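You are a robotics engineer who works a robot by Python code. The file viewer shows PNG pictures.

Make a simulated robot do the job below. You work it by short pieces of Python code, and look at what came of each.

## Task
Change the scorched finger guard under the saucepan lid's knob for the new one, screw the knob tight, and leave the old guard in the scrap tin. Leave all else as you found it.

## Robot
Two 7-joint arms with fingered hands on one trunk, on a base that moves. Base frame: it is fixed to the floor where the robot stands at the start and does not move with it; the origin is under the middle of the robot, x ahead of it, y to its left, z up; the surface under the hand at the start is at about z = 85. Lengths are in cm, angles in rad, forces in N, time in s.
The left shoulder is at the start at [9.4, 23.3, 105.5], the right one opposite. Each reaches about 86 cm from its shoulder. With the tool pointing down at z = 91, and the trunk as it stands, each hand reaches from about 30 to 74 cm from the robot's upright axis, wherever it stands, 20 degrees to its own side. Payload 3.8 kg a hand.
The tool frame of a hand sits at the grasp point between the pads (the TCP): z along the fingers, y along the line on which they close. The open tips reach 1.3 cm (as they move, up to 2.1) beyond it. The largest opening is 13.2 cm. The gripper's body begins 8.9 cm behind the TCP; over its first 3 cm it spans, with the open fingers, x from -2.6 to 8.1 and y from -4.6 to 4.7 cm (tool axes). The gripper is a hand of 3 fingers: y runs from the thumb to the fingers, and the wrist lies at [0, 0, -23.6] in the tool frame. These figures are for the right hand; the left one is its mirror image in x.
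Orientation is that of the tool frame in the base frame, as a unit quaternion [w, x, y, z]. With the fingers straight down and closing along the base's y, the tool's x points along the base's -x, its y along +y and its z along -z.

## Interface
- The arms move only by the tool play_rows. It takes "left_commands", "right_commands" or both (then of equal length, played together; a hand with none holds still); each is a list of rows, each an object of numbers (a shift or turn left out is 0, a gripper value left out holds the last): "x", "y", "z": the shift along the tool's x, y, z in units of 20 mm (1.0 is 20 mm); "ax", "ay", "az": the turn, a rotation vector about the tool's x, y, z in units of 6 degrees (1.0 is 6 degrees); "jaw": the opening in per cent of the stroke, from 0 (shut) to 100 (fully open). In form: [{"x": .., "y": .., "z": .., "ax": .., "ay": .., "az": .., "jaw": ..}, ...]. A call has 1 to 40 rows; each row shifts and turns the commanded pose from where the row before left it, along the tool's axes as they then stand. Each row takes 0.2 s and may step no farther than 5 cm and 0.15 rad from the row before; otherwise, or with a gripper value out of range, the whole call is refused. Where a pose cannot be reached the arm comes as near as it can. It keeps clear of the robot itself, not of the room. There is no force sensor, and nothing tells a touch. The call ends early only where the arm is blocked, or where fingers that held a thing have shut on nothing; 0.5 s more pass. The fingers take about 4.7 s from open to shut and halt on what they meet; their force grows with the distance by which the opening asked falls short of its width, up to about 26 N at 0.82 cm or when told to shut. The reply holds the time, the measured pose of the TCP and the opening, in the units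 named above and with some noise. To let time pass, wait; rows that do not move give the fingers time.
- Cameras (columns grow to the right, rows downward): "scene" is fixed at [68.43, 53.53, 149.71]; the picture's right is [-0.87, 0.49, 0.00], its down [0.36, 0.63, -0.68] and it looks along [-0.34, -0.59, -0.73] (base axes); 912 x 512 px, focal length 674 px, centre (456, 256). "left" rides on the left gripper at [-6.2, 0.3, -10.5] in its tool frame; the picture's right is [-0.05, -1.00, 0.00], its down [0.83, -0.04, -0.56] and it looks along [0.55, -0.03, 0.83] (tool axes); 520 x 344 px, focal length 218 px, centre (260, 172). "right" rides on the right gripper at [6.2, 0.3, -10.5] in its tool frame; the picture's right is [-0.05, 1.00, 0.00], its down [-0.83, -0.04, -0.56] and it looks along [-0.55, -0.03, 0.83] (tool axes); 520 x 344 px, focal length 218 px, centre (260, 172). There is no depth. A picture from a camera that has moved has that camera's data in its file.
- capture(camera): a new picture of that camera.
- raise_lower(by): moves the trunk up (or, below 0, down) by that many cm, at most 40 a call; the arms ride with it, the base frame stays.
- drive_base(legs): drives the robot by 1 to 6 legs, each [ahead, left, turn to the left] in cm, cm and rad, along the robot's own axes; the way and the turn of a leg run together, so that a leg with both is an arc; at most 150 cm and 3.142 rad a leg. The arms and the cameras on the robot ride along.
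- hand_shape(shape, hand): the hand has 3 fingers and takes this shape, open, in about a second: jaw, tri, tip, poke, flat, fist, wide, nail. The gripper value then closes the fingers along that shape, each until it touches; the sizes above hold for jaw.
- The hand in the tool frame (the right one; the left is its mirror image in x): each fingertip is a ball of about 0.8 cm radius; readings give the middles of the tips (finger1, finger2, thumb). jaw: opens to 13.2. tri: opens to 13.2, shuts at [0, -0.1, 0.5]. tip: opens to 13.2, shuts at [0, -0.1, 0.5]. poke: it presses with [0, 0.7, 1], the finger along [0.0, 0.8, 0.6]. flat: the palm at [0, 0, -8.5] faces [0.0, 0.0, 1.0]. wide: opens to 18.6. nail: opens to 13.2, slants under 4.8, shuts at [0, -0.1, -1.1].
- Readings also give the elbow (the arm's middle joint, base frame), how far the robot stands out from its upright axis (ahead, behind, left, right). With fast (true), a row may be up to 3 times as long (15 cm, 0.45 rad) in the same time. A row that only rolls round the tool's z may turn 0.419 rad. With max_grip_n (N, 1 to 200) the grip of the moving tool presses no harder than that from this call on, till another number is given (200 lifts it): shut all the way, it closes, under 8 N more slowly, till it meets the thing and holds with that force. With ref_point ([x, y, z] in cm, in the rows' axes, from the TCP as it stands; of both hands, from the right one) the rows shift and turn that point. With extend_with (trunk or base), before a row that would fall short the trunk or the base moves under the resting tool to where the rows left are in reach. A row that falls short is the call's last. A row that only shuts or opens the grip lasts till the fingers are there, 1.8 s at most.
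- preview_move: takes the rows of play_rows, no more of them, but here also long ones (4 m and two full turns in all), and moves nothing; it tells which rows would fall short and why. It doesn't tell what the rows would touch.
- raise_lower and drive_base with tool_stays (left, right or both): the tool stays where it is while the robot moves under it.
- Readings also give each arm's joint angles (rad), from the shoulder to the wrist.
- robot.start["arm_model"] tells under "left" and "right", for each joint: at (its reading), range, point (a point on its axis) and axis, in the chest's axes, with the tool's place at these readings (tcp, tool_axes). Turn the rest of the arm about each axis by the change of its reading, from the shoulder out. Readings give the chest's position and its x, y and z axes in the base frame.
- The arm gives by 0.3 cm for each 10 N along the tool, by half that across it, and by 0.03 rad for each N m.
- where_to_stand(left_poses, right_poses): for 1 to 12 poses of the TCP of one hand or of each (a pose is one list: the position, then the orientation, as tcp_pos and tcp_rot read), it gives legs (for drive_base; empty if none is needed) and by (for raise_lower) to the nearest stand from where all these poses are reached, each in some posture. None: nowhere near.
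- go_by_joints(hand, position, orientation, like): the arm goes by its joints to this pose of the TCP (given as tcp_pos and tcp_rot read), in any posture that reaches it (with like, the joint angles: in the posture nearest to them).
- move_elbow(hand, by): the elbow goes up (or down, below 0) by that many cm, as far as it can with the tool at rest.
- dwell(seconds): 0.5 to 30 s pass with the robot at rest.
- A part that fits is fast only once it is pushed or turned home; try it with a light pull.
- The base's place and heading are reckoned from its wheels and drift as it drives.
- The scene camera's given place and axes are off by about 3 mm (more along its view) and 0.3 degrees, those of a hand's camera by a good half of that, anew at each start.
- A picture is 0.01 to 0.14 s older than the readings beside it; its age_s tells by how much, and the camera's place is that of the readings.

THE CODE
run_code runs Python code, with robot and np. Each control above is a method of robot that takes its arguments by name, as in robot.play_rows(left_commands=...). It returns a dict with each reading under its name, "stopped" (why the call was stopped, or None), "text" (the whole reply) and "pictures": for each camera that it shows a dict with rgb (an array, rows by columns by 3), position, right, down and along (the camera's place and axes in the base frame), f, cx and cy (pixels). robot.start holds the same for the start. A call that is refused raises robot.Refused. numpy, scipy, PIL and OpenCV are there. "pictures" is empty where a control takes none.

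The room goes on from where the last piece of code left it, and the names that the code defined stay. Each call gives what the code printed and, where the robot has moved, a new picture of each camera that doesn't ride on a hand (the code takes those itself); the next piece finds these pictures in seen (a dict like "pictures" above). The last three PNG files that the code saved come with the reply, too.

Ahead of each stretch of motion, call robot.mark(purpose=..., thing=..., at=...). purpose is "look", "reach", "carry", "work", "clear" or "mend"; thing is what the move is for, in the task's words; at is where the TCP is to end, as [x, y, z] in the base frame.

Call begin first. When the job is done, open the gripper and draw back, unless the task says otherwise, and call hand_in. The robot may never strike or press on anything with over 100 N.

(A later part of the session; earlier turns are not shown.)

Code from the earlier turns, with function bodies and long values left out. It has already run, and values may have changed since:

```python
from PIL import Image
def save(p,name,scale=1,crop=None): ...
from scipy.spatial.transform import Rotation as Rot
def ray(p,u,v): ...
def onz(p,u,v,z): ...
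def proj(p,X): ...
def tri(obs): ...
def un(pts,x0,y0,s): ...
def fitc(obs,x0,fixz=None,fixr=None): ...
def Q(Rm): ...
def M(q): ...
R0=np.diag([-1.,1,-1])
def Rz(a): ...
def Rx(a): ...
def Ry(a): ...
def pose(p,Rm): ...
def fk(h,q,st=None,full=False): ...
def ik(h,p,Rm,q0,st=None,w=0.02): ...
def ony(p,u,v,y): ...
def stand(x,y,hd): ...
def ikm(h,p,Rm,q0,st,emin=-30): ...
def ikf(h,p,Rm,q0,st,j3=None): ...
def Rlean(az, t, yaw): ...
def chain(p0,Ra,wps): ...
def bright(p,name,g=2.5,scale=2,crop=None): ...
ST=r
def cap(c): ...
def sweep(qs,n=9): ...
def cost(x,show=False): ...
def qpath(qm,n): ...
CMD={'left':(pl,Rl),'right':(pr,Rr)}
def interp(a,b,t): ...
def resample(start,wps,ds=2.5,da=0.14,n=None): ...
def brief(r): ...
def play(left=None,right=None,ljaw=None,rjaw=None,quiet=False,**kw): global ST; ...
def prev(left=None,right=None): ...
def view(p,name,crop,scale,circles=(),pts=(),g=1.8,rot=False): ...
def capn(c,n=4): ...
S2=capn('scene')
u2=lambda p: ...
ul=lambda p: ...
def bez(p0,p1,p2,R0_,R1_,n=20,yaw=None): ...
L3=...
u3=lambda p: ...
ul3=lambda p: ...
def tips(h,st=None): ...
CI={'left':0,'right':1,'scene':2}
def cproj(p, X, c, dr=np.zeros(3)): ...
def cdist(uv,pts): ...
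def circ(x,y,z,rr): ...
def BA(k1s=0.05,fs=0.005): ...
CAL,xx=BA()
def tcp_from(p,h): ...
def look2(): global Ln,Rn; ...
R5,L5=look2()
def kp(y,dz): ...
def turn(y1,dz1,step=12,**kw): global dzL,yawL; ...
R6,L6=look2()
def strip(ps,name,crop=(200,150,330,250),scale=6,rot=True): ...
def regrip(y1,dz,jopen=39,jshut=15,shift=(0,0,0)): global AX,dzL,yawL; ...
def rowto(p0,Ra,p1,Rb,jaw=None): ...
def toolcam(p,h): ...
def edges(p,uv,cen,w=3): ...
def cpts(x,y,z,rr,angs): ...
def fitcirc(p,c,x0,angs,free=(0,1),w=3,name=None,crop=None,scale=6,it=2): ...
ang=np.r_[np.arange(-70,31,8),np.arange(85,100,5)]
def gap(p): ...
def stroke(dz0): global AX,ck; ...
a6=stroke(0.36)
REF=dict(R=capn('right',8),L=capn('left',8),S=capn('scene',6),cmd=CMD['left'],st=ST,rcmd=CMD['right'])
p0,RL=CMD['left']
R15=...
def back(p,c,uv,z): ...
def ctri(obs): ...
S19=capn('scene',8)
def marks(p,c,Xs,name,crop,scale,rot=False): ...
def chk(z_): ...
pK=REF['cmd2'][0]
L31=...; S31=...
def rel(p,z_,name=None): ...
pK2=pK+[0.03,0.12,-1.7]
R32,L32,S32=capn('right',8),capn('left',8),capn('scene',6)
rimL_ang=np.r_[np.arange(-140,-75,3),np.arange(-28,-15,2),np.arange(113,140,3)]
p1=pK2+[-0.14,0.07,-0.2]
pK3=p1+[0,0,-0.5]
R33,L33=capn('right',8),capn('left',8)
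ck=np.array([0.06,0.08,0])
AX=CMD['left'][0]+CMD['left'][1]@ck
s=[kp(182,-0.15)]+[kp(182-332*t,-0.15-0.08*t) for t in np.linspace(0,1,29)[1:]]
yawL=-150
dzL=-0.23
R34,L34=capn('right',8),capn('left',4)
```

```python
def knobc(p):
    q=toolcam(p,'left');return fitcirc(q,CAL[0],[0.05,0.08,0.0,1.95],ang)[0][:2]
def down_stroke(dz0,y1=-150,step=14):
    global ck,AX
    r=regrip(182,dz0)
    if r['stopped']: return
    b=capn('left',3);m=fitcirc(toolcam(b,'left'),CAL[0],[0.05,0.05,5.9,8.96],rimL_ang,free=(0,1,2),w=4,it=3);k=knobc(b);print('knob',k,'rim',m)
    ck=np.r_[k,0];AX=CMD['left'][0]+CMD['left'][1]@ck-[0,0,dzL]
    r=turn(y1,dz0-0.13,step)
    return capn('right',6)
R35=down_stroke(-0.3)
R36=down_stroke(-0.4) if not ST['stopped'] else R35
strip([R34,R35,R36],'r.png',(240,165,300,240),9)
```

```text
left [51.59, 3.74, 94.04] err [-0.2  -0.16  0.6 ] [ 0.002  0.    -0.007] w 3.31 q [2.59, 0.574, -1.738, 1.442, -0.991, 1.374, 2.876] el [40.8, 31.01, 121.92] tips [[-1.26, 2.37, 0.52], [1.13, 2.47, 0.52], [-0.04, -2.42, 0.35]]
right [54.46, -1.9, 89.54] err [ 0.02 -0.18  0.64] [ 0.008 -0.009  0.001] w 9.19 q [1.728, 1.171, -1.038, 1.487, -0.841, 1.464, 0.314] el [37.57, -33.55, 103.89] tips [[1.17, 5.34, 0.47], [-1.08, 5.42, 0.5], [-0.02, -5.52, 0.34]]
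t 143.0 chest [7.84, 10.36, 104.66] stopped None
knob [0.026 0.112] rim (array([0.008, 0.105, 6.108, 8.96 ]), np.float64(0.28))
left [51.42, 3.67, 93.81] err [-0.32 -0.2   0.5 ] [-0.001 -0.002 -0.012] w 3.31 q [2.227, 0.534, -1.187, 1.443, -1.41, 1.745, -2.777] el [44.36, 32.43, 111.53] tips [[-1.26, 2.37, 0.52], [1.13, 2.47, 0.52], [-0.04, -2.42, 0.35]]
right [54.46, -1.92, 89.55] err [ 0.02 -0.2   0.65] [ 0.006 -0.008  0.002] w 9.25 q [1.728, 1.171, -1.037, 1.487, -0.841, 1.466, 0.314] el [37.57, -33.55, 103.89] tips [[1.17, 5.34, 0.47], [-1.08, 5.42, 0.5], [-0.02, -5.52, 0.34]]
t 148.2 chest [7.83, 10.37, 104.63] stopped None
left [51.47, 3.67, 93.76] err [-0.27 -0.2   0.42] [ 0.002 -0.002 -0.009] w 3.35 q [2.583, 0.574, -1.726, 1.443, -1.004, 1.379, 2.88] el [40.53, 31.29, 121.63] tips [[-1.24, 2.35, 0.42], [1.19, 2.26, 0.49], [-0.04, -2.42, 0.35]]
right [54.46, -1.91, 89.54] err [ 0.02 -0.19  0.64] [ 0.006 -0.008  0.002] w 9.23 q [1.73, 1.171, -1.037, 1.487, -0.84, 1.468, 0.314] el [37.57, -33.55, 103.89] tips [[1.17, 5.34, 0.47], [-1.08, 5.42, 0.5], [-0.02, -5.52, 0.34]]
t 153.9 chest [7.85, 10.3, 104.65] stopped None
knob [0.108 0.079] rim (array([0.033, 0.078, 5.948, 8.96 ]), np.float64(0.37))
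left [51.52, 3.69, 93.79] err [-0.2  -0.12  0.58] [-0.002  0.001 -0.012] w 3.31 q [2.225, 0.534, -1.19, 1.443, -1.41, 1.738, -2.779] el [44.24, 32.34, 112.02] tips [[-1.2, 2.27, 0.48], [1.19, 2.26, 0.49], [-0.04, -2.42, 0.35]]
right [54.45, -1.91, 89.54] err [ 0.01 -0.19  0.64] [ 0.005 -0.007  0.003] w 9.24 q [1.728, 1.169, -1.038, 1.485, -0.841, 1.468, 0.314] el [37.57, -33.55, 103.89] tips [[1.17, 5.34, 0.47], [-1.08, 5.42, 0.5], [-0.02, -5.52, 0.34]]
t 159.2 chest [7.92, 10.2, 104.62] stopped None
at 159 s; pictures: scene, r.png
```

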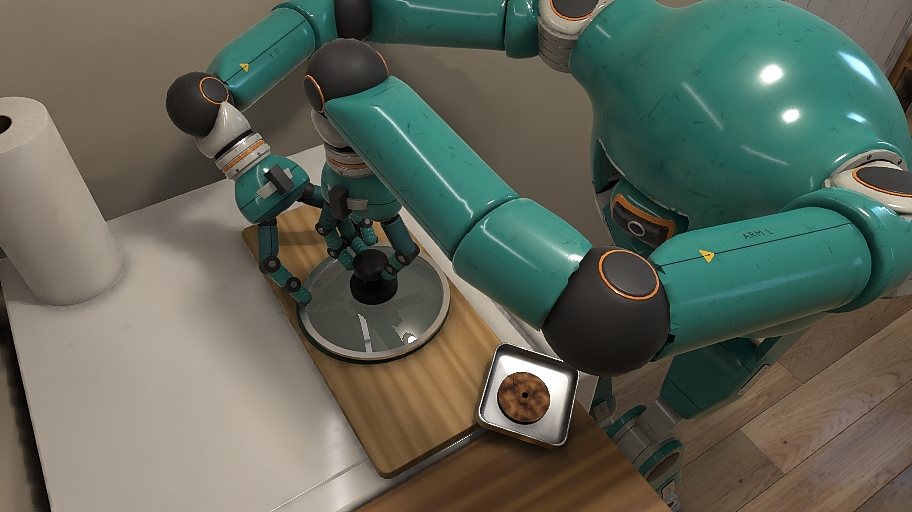

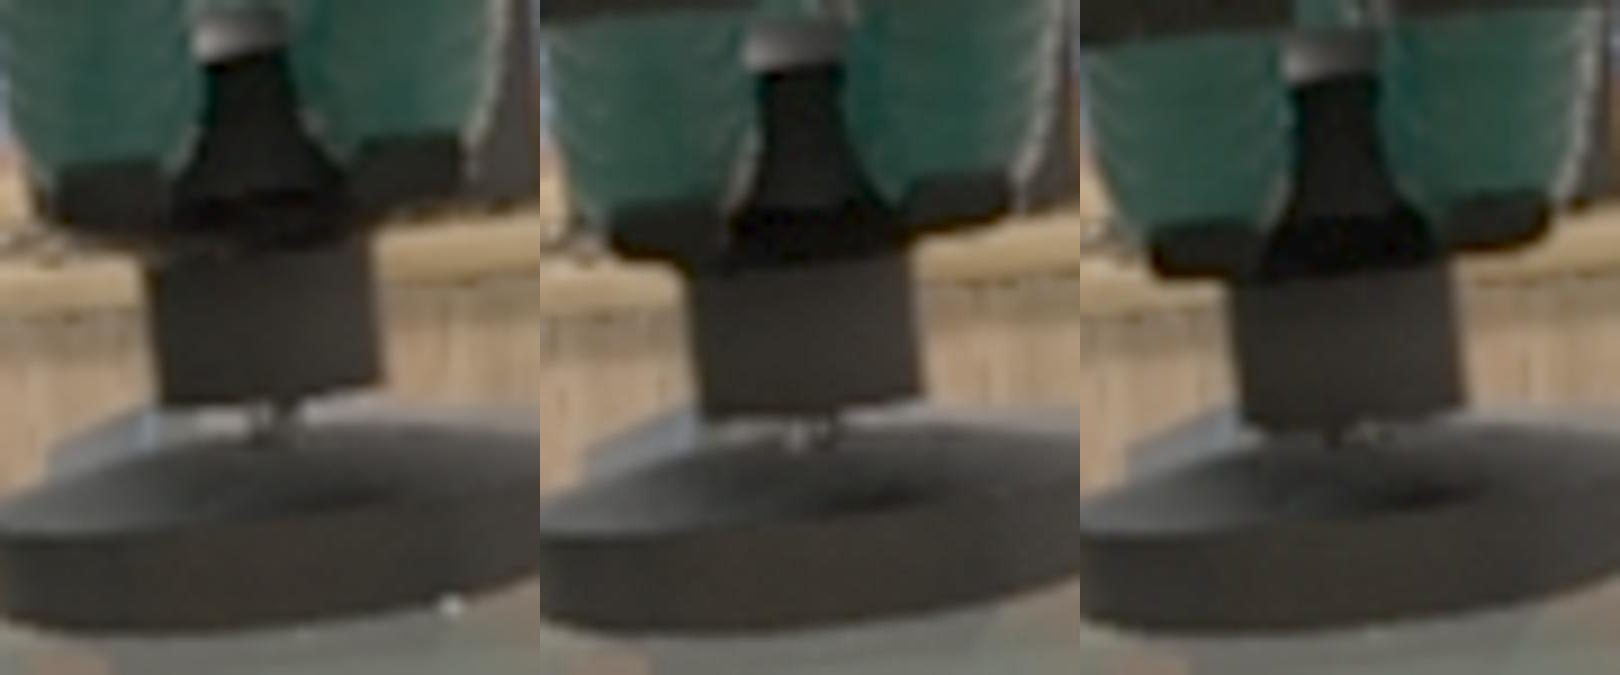

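```python
R37=down_stroke(-0.48)
def lag(r,h='left'): return Rot.from_matrix(M(r[h+'_tcp_rot'])@CMD[h][1].T).as_rotvec().round(3)
R38=down_stroke(-0.56,y1=-60)
strip([R36,R37,R38,R5],'r.png',(242,165,298,240),8)
```

```text
left [51.52, 3.61, 93.63] err [-0.2  -0.2   0.37] [ 0.     0.    -0.009] w 3.41 q [2.576, 0.572, -1.728, 1.445, -1.007, 1.372, 2.883] el [40.72, 31.37, 121.19] tips [[-1.2, 2.2, 0.37], [1.19, 2.26, 0.49], [0.02, -2.48, 0.29]]
right [54.46, -1.9, 89.54] err [ 0.02 -0.18  0.64] [ 0.005 -0.007  0.003] w 9.24 q [1.728, 1.169, -1.038, 1.484, -0.841, 1.468, 0.312] el [37.76, -33.7, 104.07] tips [[1.17, 5.34, 0.47], [-1.08, 5.42, 0.5], [-0.02, -5.52, 0.34]]
t 165.5 chest [7.94, 10.2, 104.67] stopped None
knob [0.248 0.046] rim (array([0.078, 0.012, 5.71 , 8.96 ]), np.float64(0.35))
left [51.6, 3.67, 93.6] err [-0.13 -0.02  0.47] [ 0.007 -0.002 -0.004] w 3.38 q [2.215, 0.524, -1.182, 1.44, -1.426, 1.749, -2.768] el [44.3, 32.02, 111.33] tips [[-1.2, 2.2, 0.37], [1.19, 2.26, 0.49], [0.02, -2.48, 0.29]]
right [54.43, -1.86, 89.5] err [-0.01 -0.14  0.6 ] [ 0.005 -0.009 -0.001] w 9.27 q [1.728, 1.169, -1.038, 1.484, -0.841, 1.466, 0.314] el [37.76, -33.7, 104.07] tips [[1.17, 5.34, 0.47], [-1.08, 5.42, 0.5], [-0.02, -5.52, 0.34]]
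t 170.8 chest [7.8, 10.34, 104.65] stopped None
left [51.37, 3.58, 93.43] err [-0.36 -0.11  0.25] [ 0.004  0.004 -0.005] w 3.24 q [2.567, 0.569, -1.714, 1.445, -1.018, 1.384, 2.896] el [40.9, 31.26, 121.2] tips [[-1.18, 2.04, 0.42], [1.19, 2.26, 0.49], [-0.03, -2.53, 0.43]]
right [54.43, -1.86, 89.5] err [-0.01 -0.14  0.6 ] [ 0.006 -0.01  -0.001] w 9.22 q [1.73, 1.171, -1.038, 1.487, -0.841, 1.464, 0.316] el [37.63, -33.97, 103.95] tips [[1.17, 5.34, 0.47], [-1.08, 5.42, 0.5], [-0.02, -5.52, 0.34]]
t 176.7 chest [7.93, 10.29, 104.72] stopped None
knob [0.373 0.059] rim (array([ 0.274, -0.012,  5.554,  8.96 ]), np.float64(0.27))
left [51.89, 3.18, 93.4] err [-0.35 -0.11  0.35] [ 0.006  0.006 -0.009] w 3.17 q [2.278, 0.527, -1.278, 1.403, -1.354, 1.684, -1.234] el [43.96, 31.46, 112.92] tips [[-1.32, 2.07, 0.35], [1.22, 2.35, 0.5], [-0.02, -2.38, 0.44]]
right [54.4, -1.88, 89.45] err [-0.04 -0.16  0.55] [ 0.003 -0.003 -0.   ] w 9.17 q [1.73, 1.168, -1.04, 1.482, -0.841, 1.47, 0.318] el [37.51, -33.69, 103.95] tips [[1.17, 5.34, 0.47], [-1.08, 5.42, 0.5], [-0.07, -5.62, 0.35]]
t 180.8 chest [7.9, 10.3, 104.75] stopped None
at 181 s; pictures: scene, r.png
```

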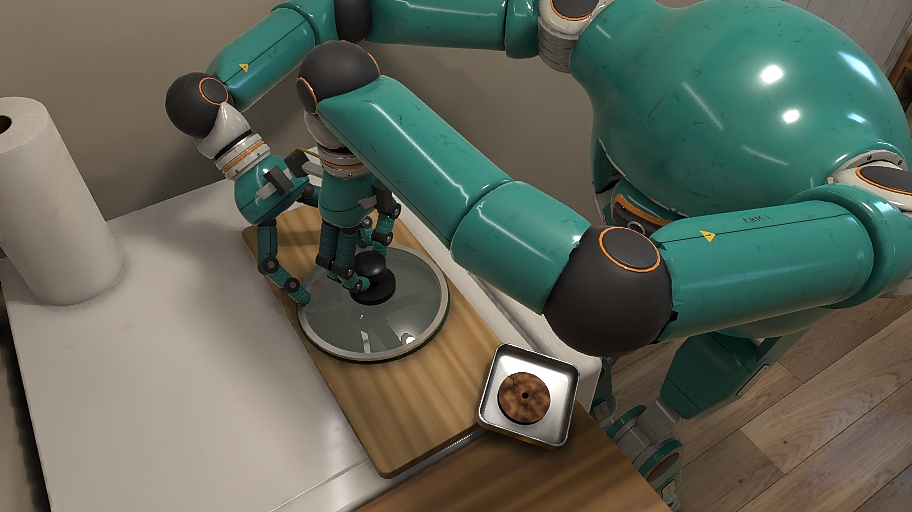

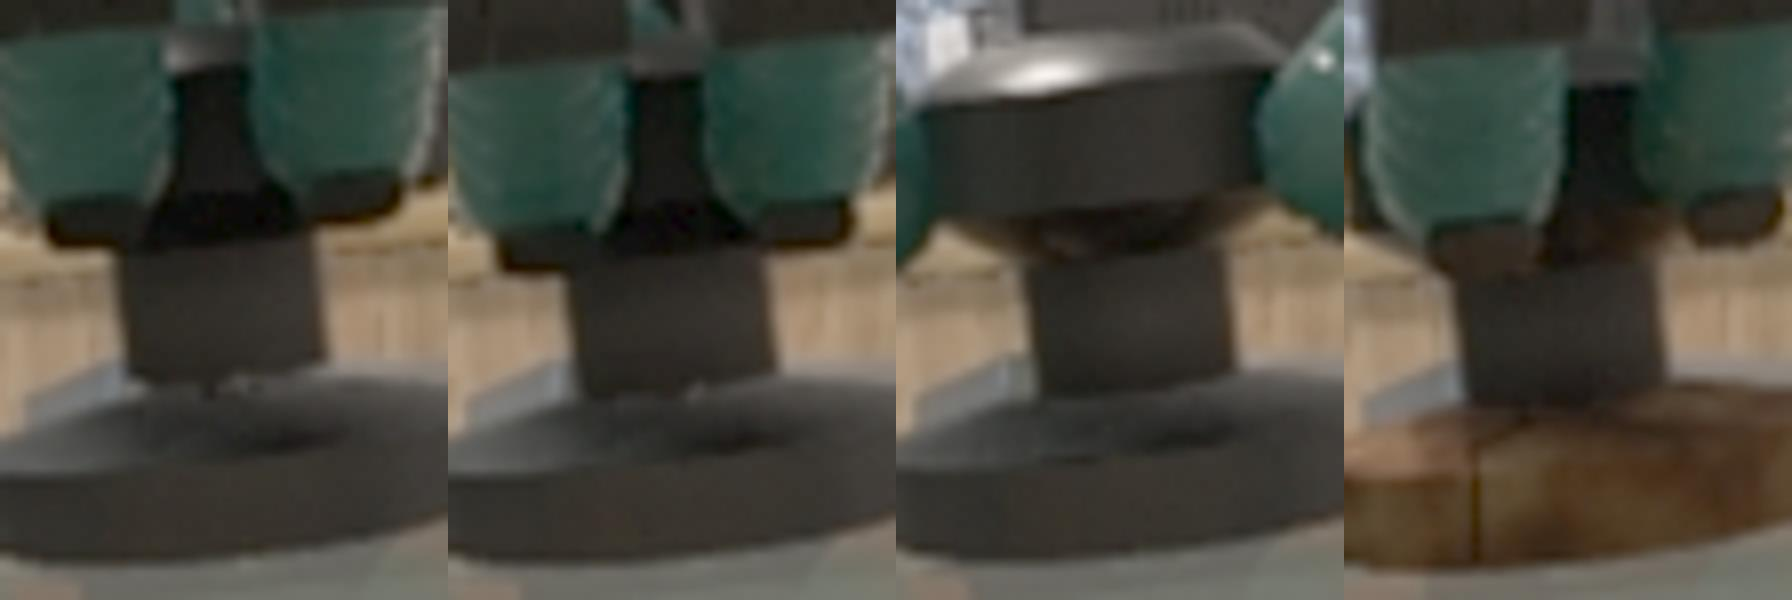

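```python
R38,L38=look2();S38=capn('scene',6)
strip([S2,S31,S38],'s.png',(290,215,460,370),3.6,rot=False)
print(fitcirc(toolcam(L38,'left'),CAL[0],[0.2,0.05,5.6,8.96],np.r_[np.arange(-110,-75,3),np.arange(-20,20,2),np.arange(80,110,3)],free=(0,1,2),w=3,it=3),knobc(L38),AX)
```

```text
cam-tcp err R [-0.06 -0.13  0.78] L [-0.37 -0.16  0.23]
(array([0.249, 0.08 , 5.491, 8.96 ]), np.float64(0.14)) [-0.1    0.078] [52.103112    3.64036876 93.74      ]
at 181 s; pictures: r.png, l.png, s.png
```

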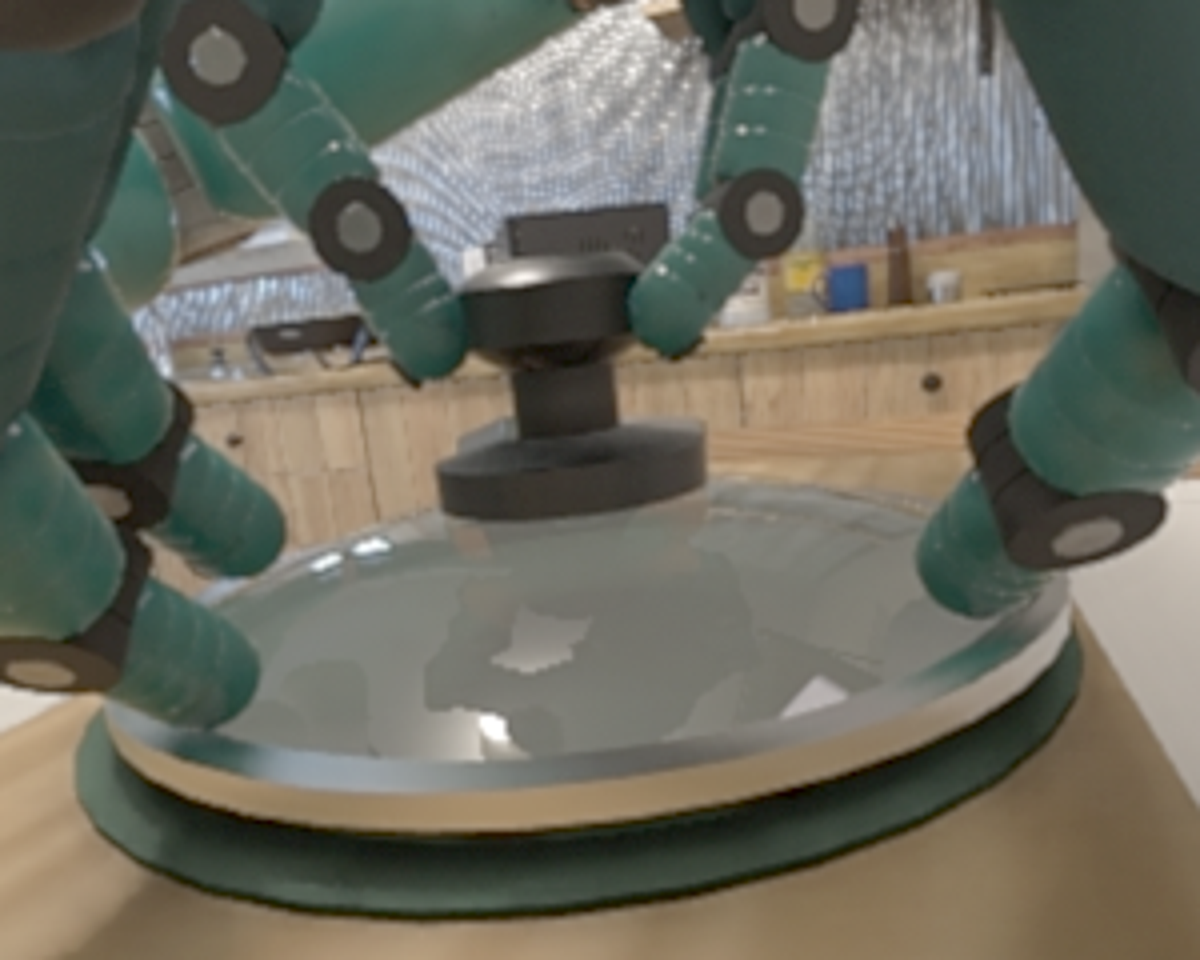

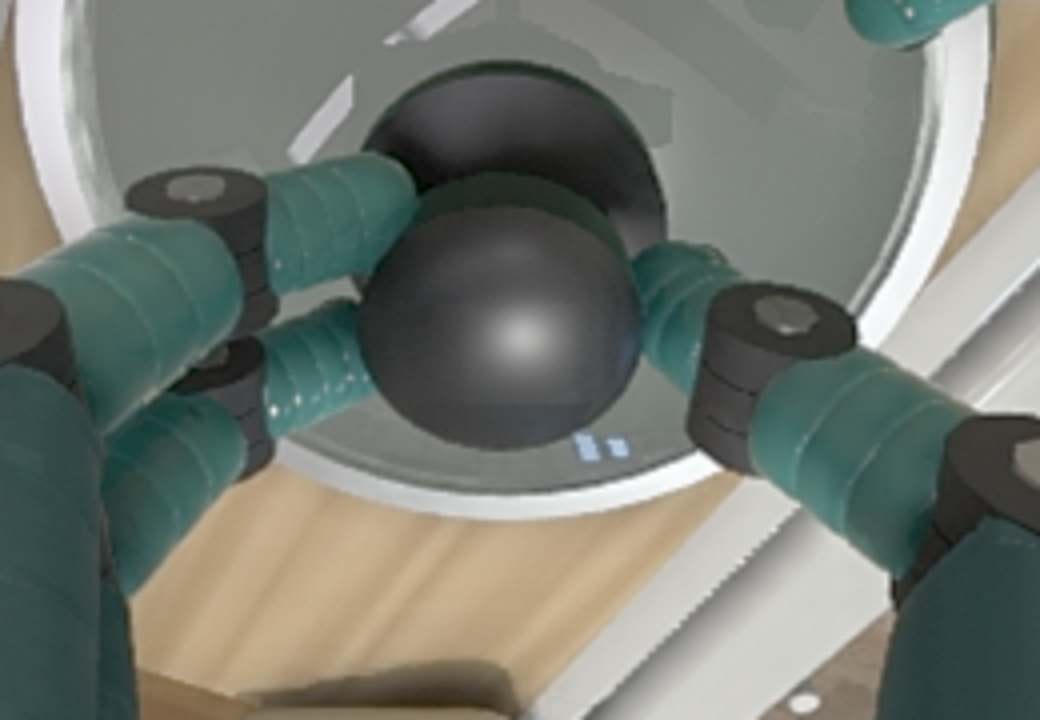

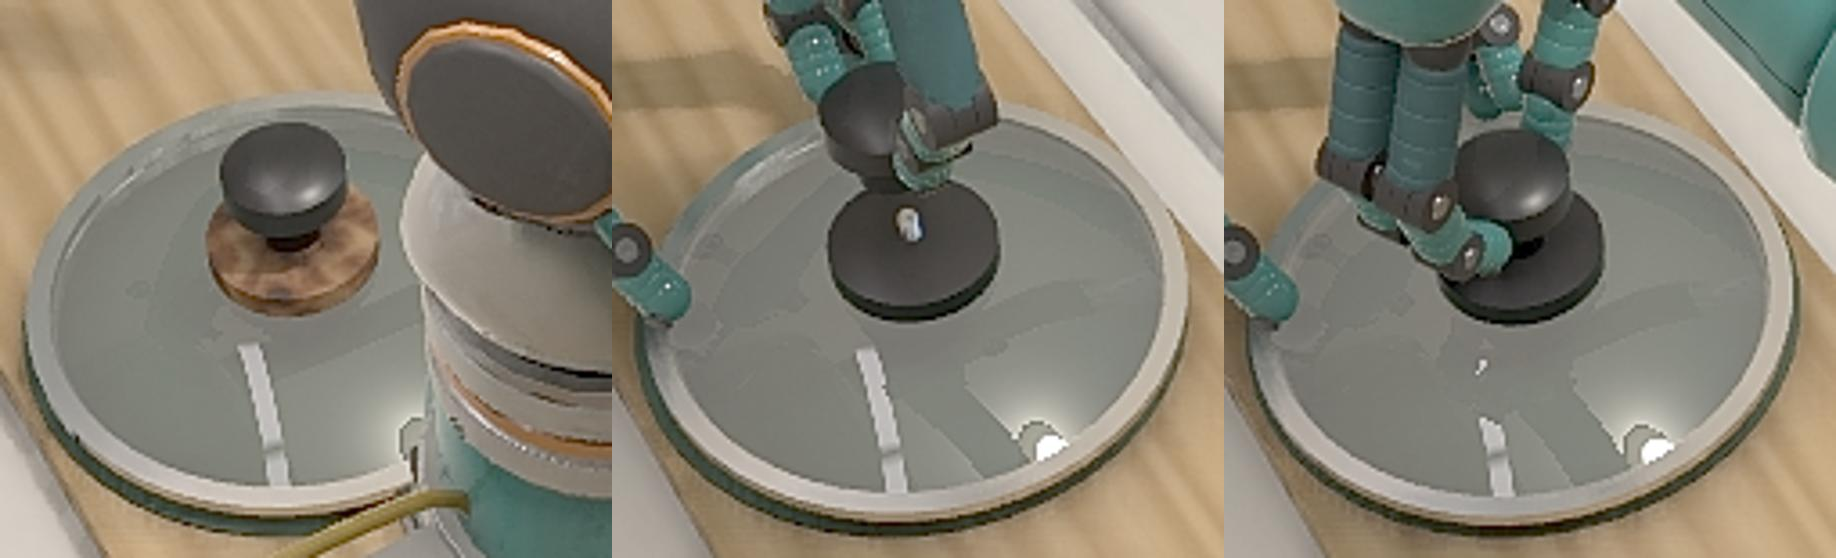

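```python
ck=np.array([0.25,0.08,0]);AX=CMD['left'][0]+CMD['left'][1]@ck-[0,0,dzL]+[-0.14,-0.06,0]
def camlag(h):
    p=cap(h);return Rot.from_matrix(tcp_from(p,h)[1]@CMD[h][1].T).as_rotvec().round(3)
for y in [-90,-120,-152]:
    r=turn(y,dzL,7.5,quiet=True)
    print(y,lag(r),camlag('left'),'R',lag(r,'right'),r['right_tcp_pos'],r['left_fingertips'],r['right_fingertips'])
    if r['stopped'] or lag(r)[2]>0.008: break
brief(r)
R39,L39=look2();strip([R37,R39,R5],'z.png',(240,165,300,240),9)
```

```text
-90 [ 0.006  0.003 -0.003] [ 0.004  0.004 -0.003] R [ 0.006 -0.009 -0.006] [54.45, -1.88, 89.48] [[-1.32, 2.07, 0.35], [1.22, 2.35, 0.5], [-0.02, -2.38, 0.44]] [[1.17, 5.34, 0.47], [-1.08, 5.42, 0.5], [0.02, -5.51, 0.43]]
-120 [0.006 0.006 0.   ] [ 0.005  0.006 -0.002] R [ 0.003 -0.005 -0.004] [54.44, -1.89, 89.48] [[-1.18, 2.0, 0.38], [1.2, 2.29, 0.43], [-0.06, -2.52, 0.37]] [[1.17, 5.34, 0.47], [-1.08, 5.42, 0.5], [-0.01, -5.67, 0.4]]
-152 [ 0.006  0.008 -0.006] [ 0.007  0.006 -0.005] R [ 0.003 -0.01  -0.004] [54.43, -1.9, 89.47] [[-1.18, 2.0, 0.38], [1.2, 2.29, 0.43], [-0.06, -2.52, 0.37]] [[1.17, 5.34, 0.47], [-1.08, 5.42, 0.5], [-0.01, -5.67, 0.4]]
left [51.58, 3.42, 93.26] err [-0.2  -0.02  0.21] [ 0.006  0.008 -0.006] w 3.13 q [2.217, 0.513, -1.187, 1.422, -1.421, 1.751, -2.812] el [44.11, 31.61, 111.32] tips [[-1.18, 2.0, 0.38], [1.2, 2.29, 0.43], [-0.06, -2.52, 0.37]]
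right [54.43, -1.9, 89.47] err [-0.01 -0.18  0.57] [ 0.003 -0.01  -0.004] w 9.21 q [1.726, 1.169, -1.04, 1.484, -0.843, 1.464, 0.316] el [37.79, -33.9, 104.01] tips [[1.17, 5.34, 0.47], [-1.08, 5.42, 0.5], [-0.01, -5.67, 0.4]]
t 184.4 chest [7.85, 10.26, 104.82] stopped None
cam-tcp err R [-0.07 -0.17  0.53] L [-0.17 -0.07  0.32]
at 184 s; pictures: scene, r.png, l.png, z.png
```

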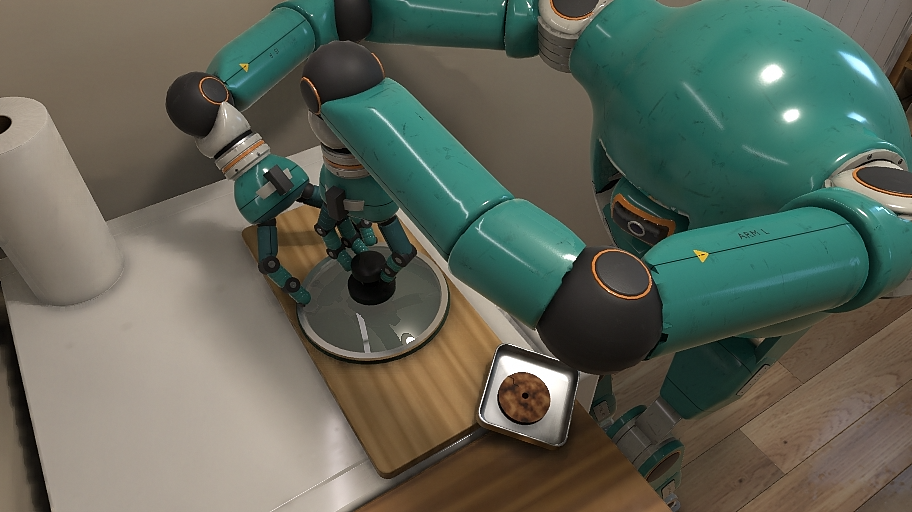

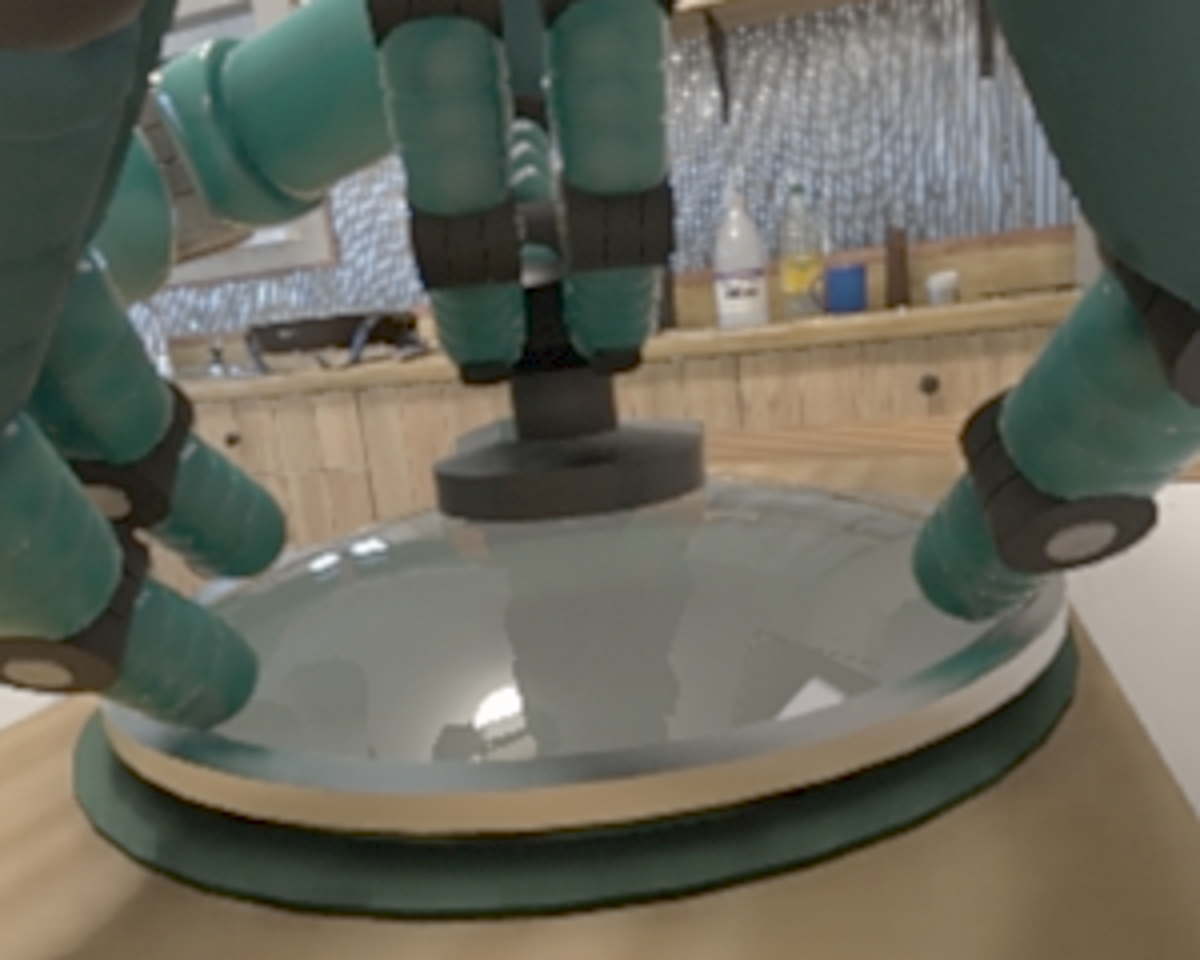

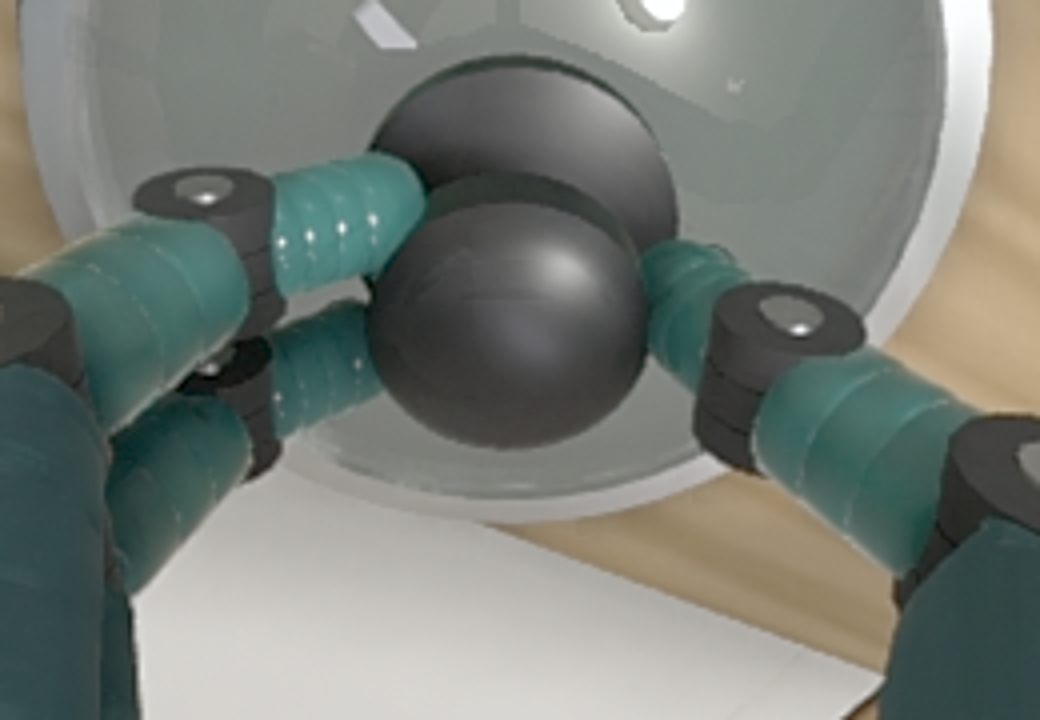

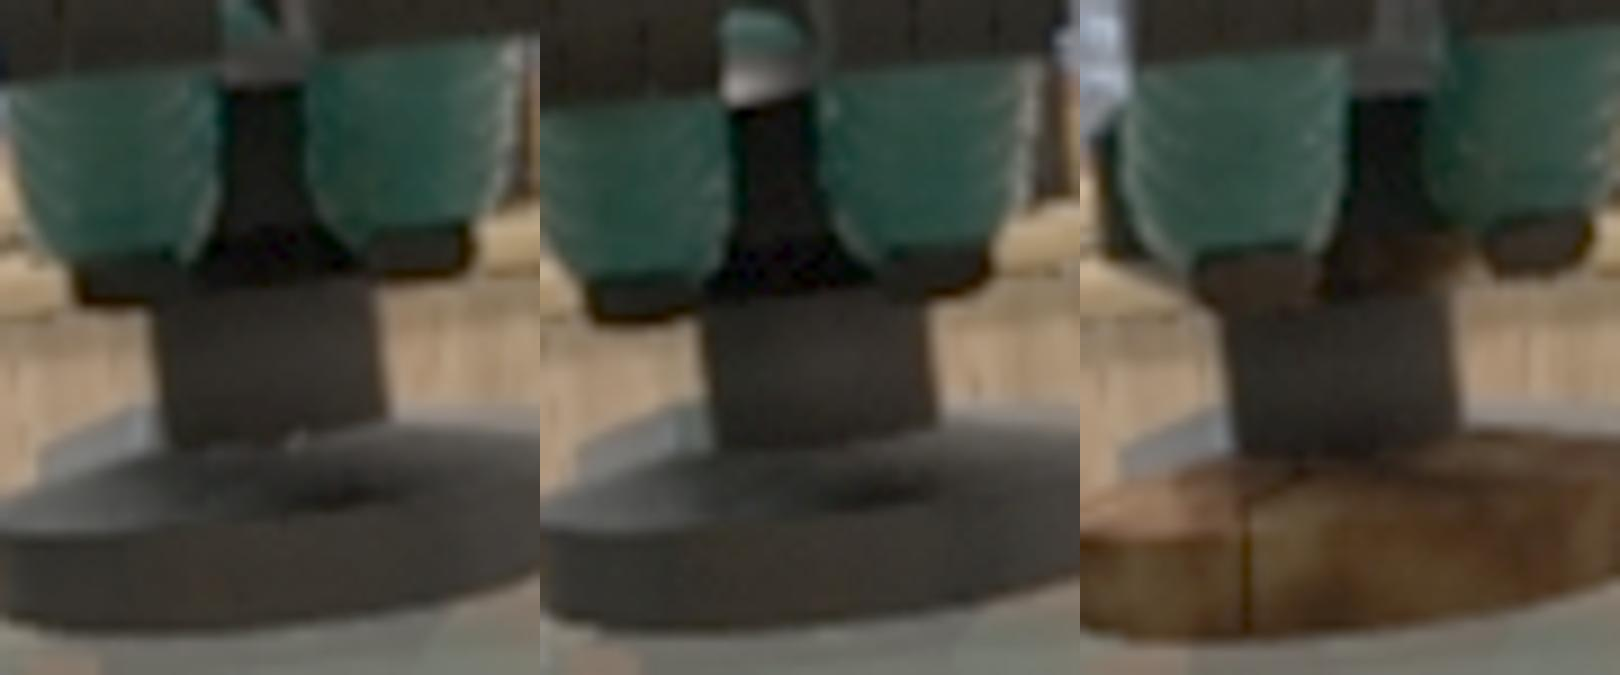

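```python
AX=CMD['left'][0]+CMD['left'][1]@np.array([0.24,0,0])-[0,0,dzL];ck=np.zeros(3)
r=play([CMD['left']],ljaw=39,quiet=True)
p0=kp(yawL,-0.5)[0];n=11
s=[kp(yawL,-0.5)]+[(p0,Rz(yawL+(100-yawL)*t)@R0) for t in np.linspace(0,1,n+1)[1:]];s+=[s[-1]]
r=play(s,ljaw=[39]*(len(s)-1)+[10]);yawL=100;dzL=-0.5
R40,L40=look2()
m=fitcirc(toolcam(L40,'left'),CAL[0],[0.05,0.05,5.55,8.96],np.r_[np.arange(-130,-75,3),np.arange(-25,10,2),np.arange(95,135,3)],free=(0,1,2),w=3,it=3,name='z.png',crop=(120,0,400,220),scale=4);print(m)
```

```text
left [51.92, 3.33, 93.31] err [-0.08 -0.22  0.07] [ 0.001  0.002 -0.003] w 3.23 q [2.438, 0.565, -1.527, 1.421, -1.166, 1.506, 1.513] el [42.39, 31.98, 117.73] tips [[-1.19, 2.31, 0.58], [1.23, 2.06, 0.51], [-0.04, -2.52, 0.41]]
right [54.46, -1.9, 89.48] err [ 0.02 -0.18  0.58] [ 0.005 -0.006 -0.005] w 9.26 q [1.73, 1.169, -1.038, 1.485, -0.841, 1.466, 0.318] el [37.61, -33.76, 104.01] tips [[1.17, 5.34, 0.47], [-1.08, 5.42, 0.5], [-0.01, -5.48, 0.33]]
t 189.7 chest [7.96, 10.2, 104.71] stopped None
cam-tcp err R [-0.11 -0.05  0.7 ] L [-0.05 -0.43 -0.01]
(array([-0.229, -0.066,  5.483,  8.96 ]), np.float64(0.39))
at 190 s; pictures: scene, r.png, l.png, z.png
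```

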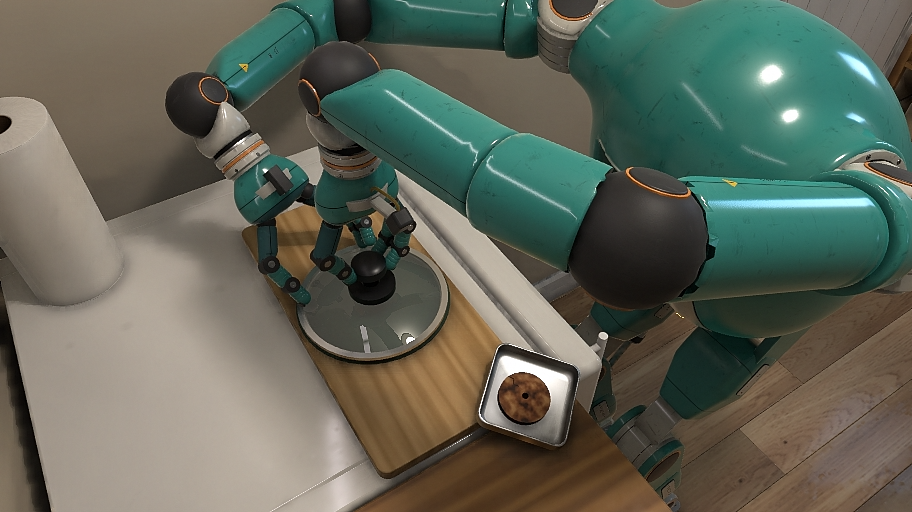

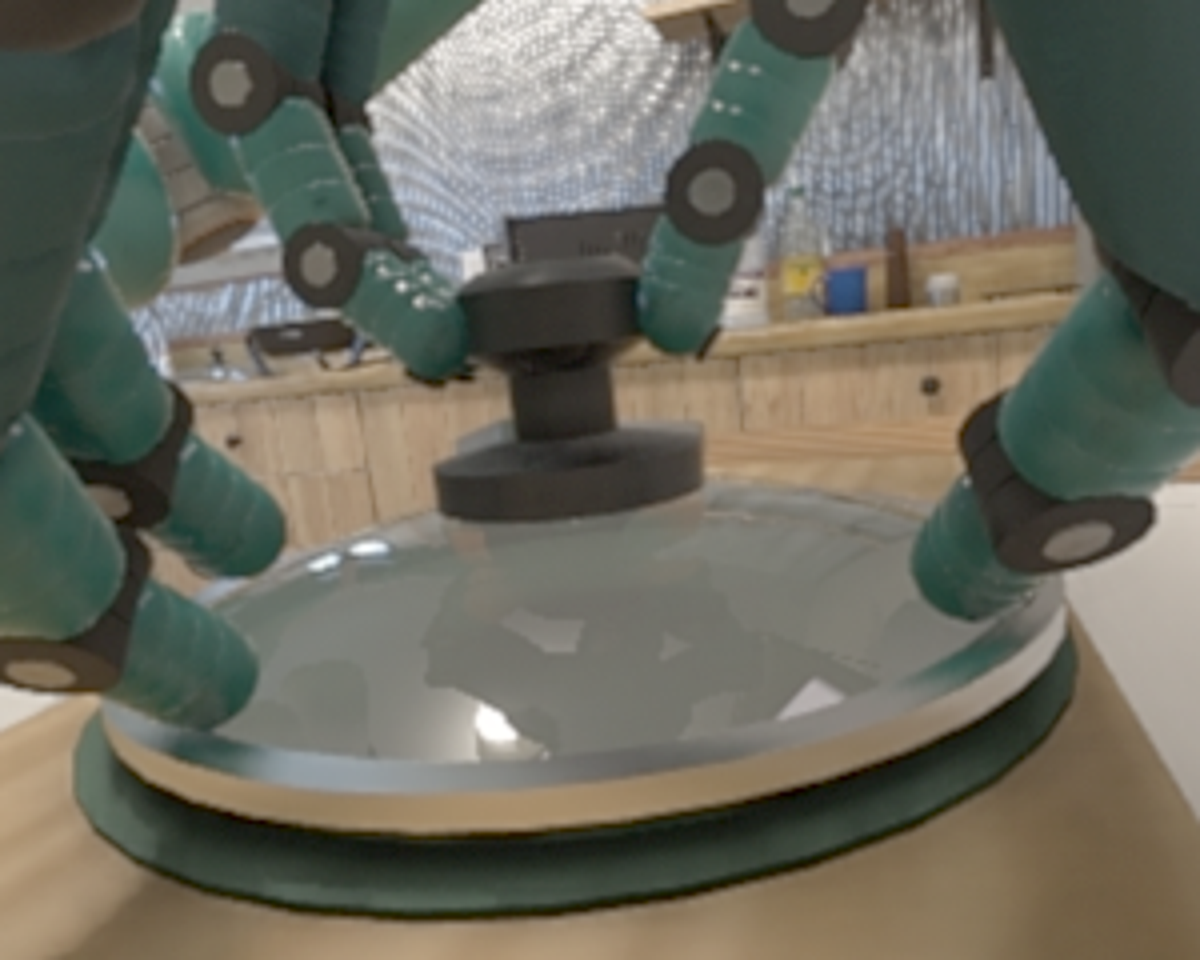

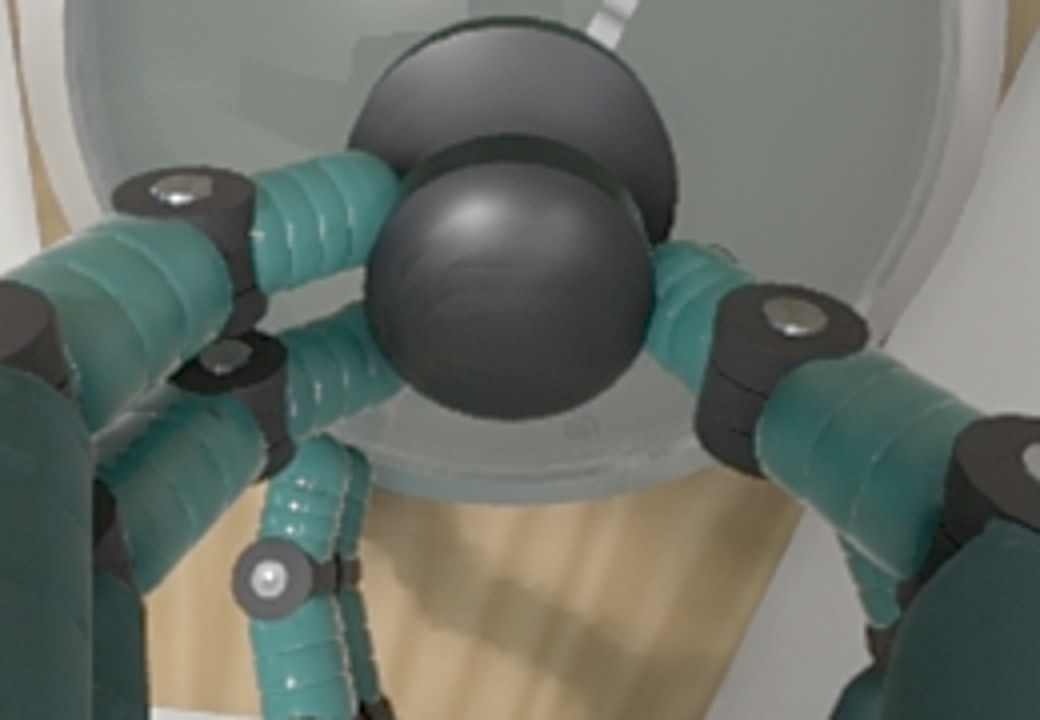

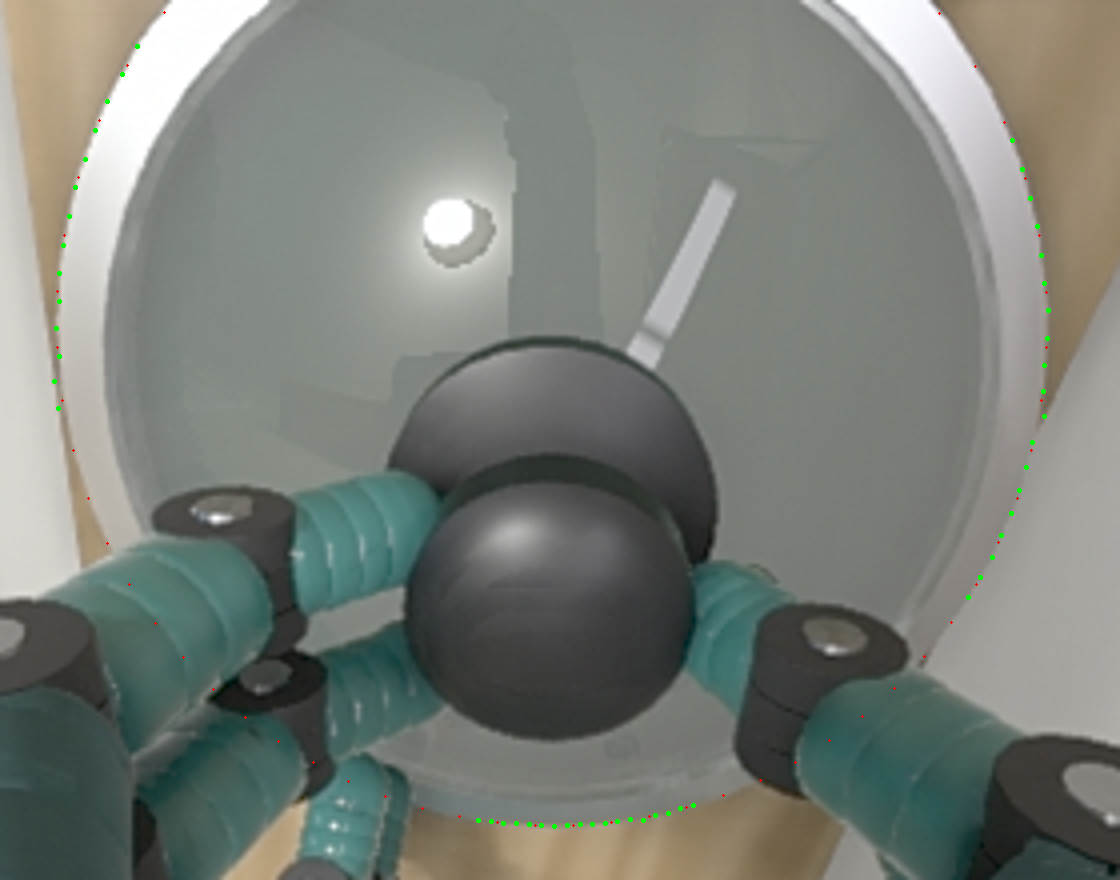

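```python
import cv2
def topview(p,c,cen,z=88.3,half=9.5,n=380):
    g=np.linspace(-half,half,n);X,Y=np.meshgrid(g,g);rr=np.hypot(X,Y)
    Z=np.maximum(89.75-1.85*(rr/7.7)**2,87.85)
    uv=cproj(p,np.c_[(cen[0]-Y).ravel(),(cen[1]-X).ravel(),Z.ravel()],c).reshape(n,n,2).astype('float32')-0.5
    im=cv2.remap(p['rgb'],uv[...,0],uv[...,1],cv2.INTER_CUBIC).astype(float)
    m=np.median(im[(rr>4.5)&(rr<7.5)].sum(1)[im[(rr>4.5)&(rr<7.5)].sum(1)>0])/3
    return np.clip((im-m)*3+128,0,255).astype('uint8')
def tv(ps,name='z.png'):
    Image.fromarray(np.hstack([topview(p,CAL[CI[c]],[51.75,3.3]) for p,c in ps])).save(name)
tv([(L3,'left'),(L40,'left'),(R15,'right'),(S19,'scene')],'s.png')
ck=np.array([-0.22,-0.04,0]);AX=CMD['left'][0]+CMD['left'][1]@ck-[0,0,dzL]
Ls=[]
for y in [70,40,10,-20]:
    r=turn(y,dzL-0.02,6,quiet=True)
    print(y,lag(r),camlag('left'),'R',lag(r,'right'),r['right_tcp_pos'],r['left_fingertips'],r['right_fingertips'])
    Ls.append(capn('left',6))
    if r['stopped'] or lag(r)[2]>0.008: break
brief(r)
tv([(p,'left') for p in Ls]);R41=capn('right',8);strip([R40,R41,R6],'r.png',(240,165,300,240),9)
```

```text
70 [ 0.007  0.007 -0.006] [ 0.008  0.006 -0.004] R [ 0.005 -0.004 -0.001] [54.43, -1.89, 89.47] [[-1.19, 2.31, 0.58], [1.14, 2.13, 0.53], [-0.04, -2.52, 0.41]] [[1.17, 5.34, 0.47], [-1.08, 5.42, 0.5], [-0.07, -5.62, 0.38]]
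40 [ 0.001  0.004 -0.007] [-0.001  0.005 -0.007] R [ 0.007 -0.006 -0.   ] [54.42, -1.9, 89.49] [[-1.19, 2.31, 0.58], [1.14, 2.13, 0.53], [-0.04, -2.52, 0.41]] [[1.17, 5.34, 0.47], [-1.08, 5.42, 0.5], [0.0, -5.48, 0.55]]
10 [ 0.004  0.004 -0.006] [ 0.007  0.004 -0.006] R [ 0.005 -0.004 -0.001] [54.4, -1.88, 89.48] [[-1.19, 2.31, 0.58], [1.14, 2.13, 0.53], [-0.04, -2.52, 0.41]] [[1.17, 5.34, 0.47], [-1.08, 5.42, 0.5], [0.03, -5.56, 0.37]]
-20 [ 0.007  0.003 -0.007] [ 0.005  0.003 -0.007] R [ 0.005 -0.003 -0.003] [54.4, -1.84, 89.48] [[-1.19, 2.31, 0.58], [1.14, 2.13, 0.53], [-0.04, -2.52, 0.41]] [[1.17, 5.34, 0.47], [-1.08, 5.42, 0.5], [0.03, -5.56, 0.37]]
left [51.59, 3.62, 93.32] err [-0.21 -0.27  0.16] [ 0.007  0.003 -0.007] w 3.09 q [2.309, 0.557, -1.326, 1.435, -1.314, 1.646, -0.529] el [43.94, 32.03, 114.07] tips [[-1.19, 2.31, 0.58], [1.14, 2.13, 0.53], [-0.04, -2.52, 0.41]]
right [54.4, -1.84, 89.48] err [-0.04 -0.12  0.58] [ 0.005 -0.003 -0.003] w 9.18 q [1.731, 1.169, -1.038, 1.484, -0.84, 1.468, 0.321] el [37.81, -33.63, 103.95] tips [[1.17, 5.34, 0.47], [-1.08, 5.42, 0.5], [0.03, -5.56, 0.37]]
t 195.5 chest [7.84, 10.24, 104.61] stopped None
at 195 s; pictures: scene, s.png, z.png, r.png
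```

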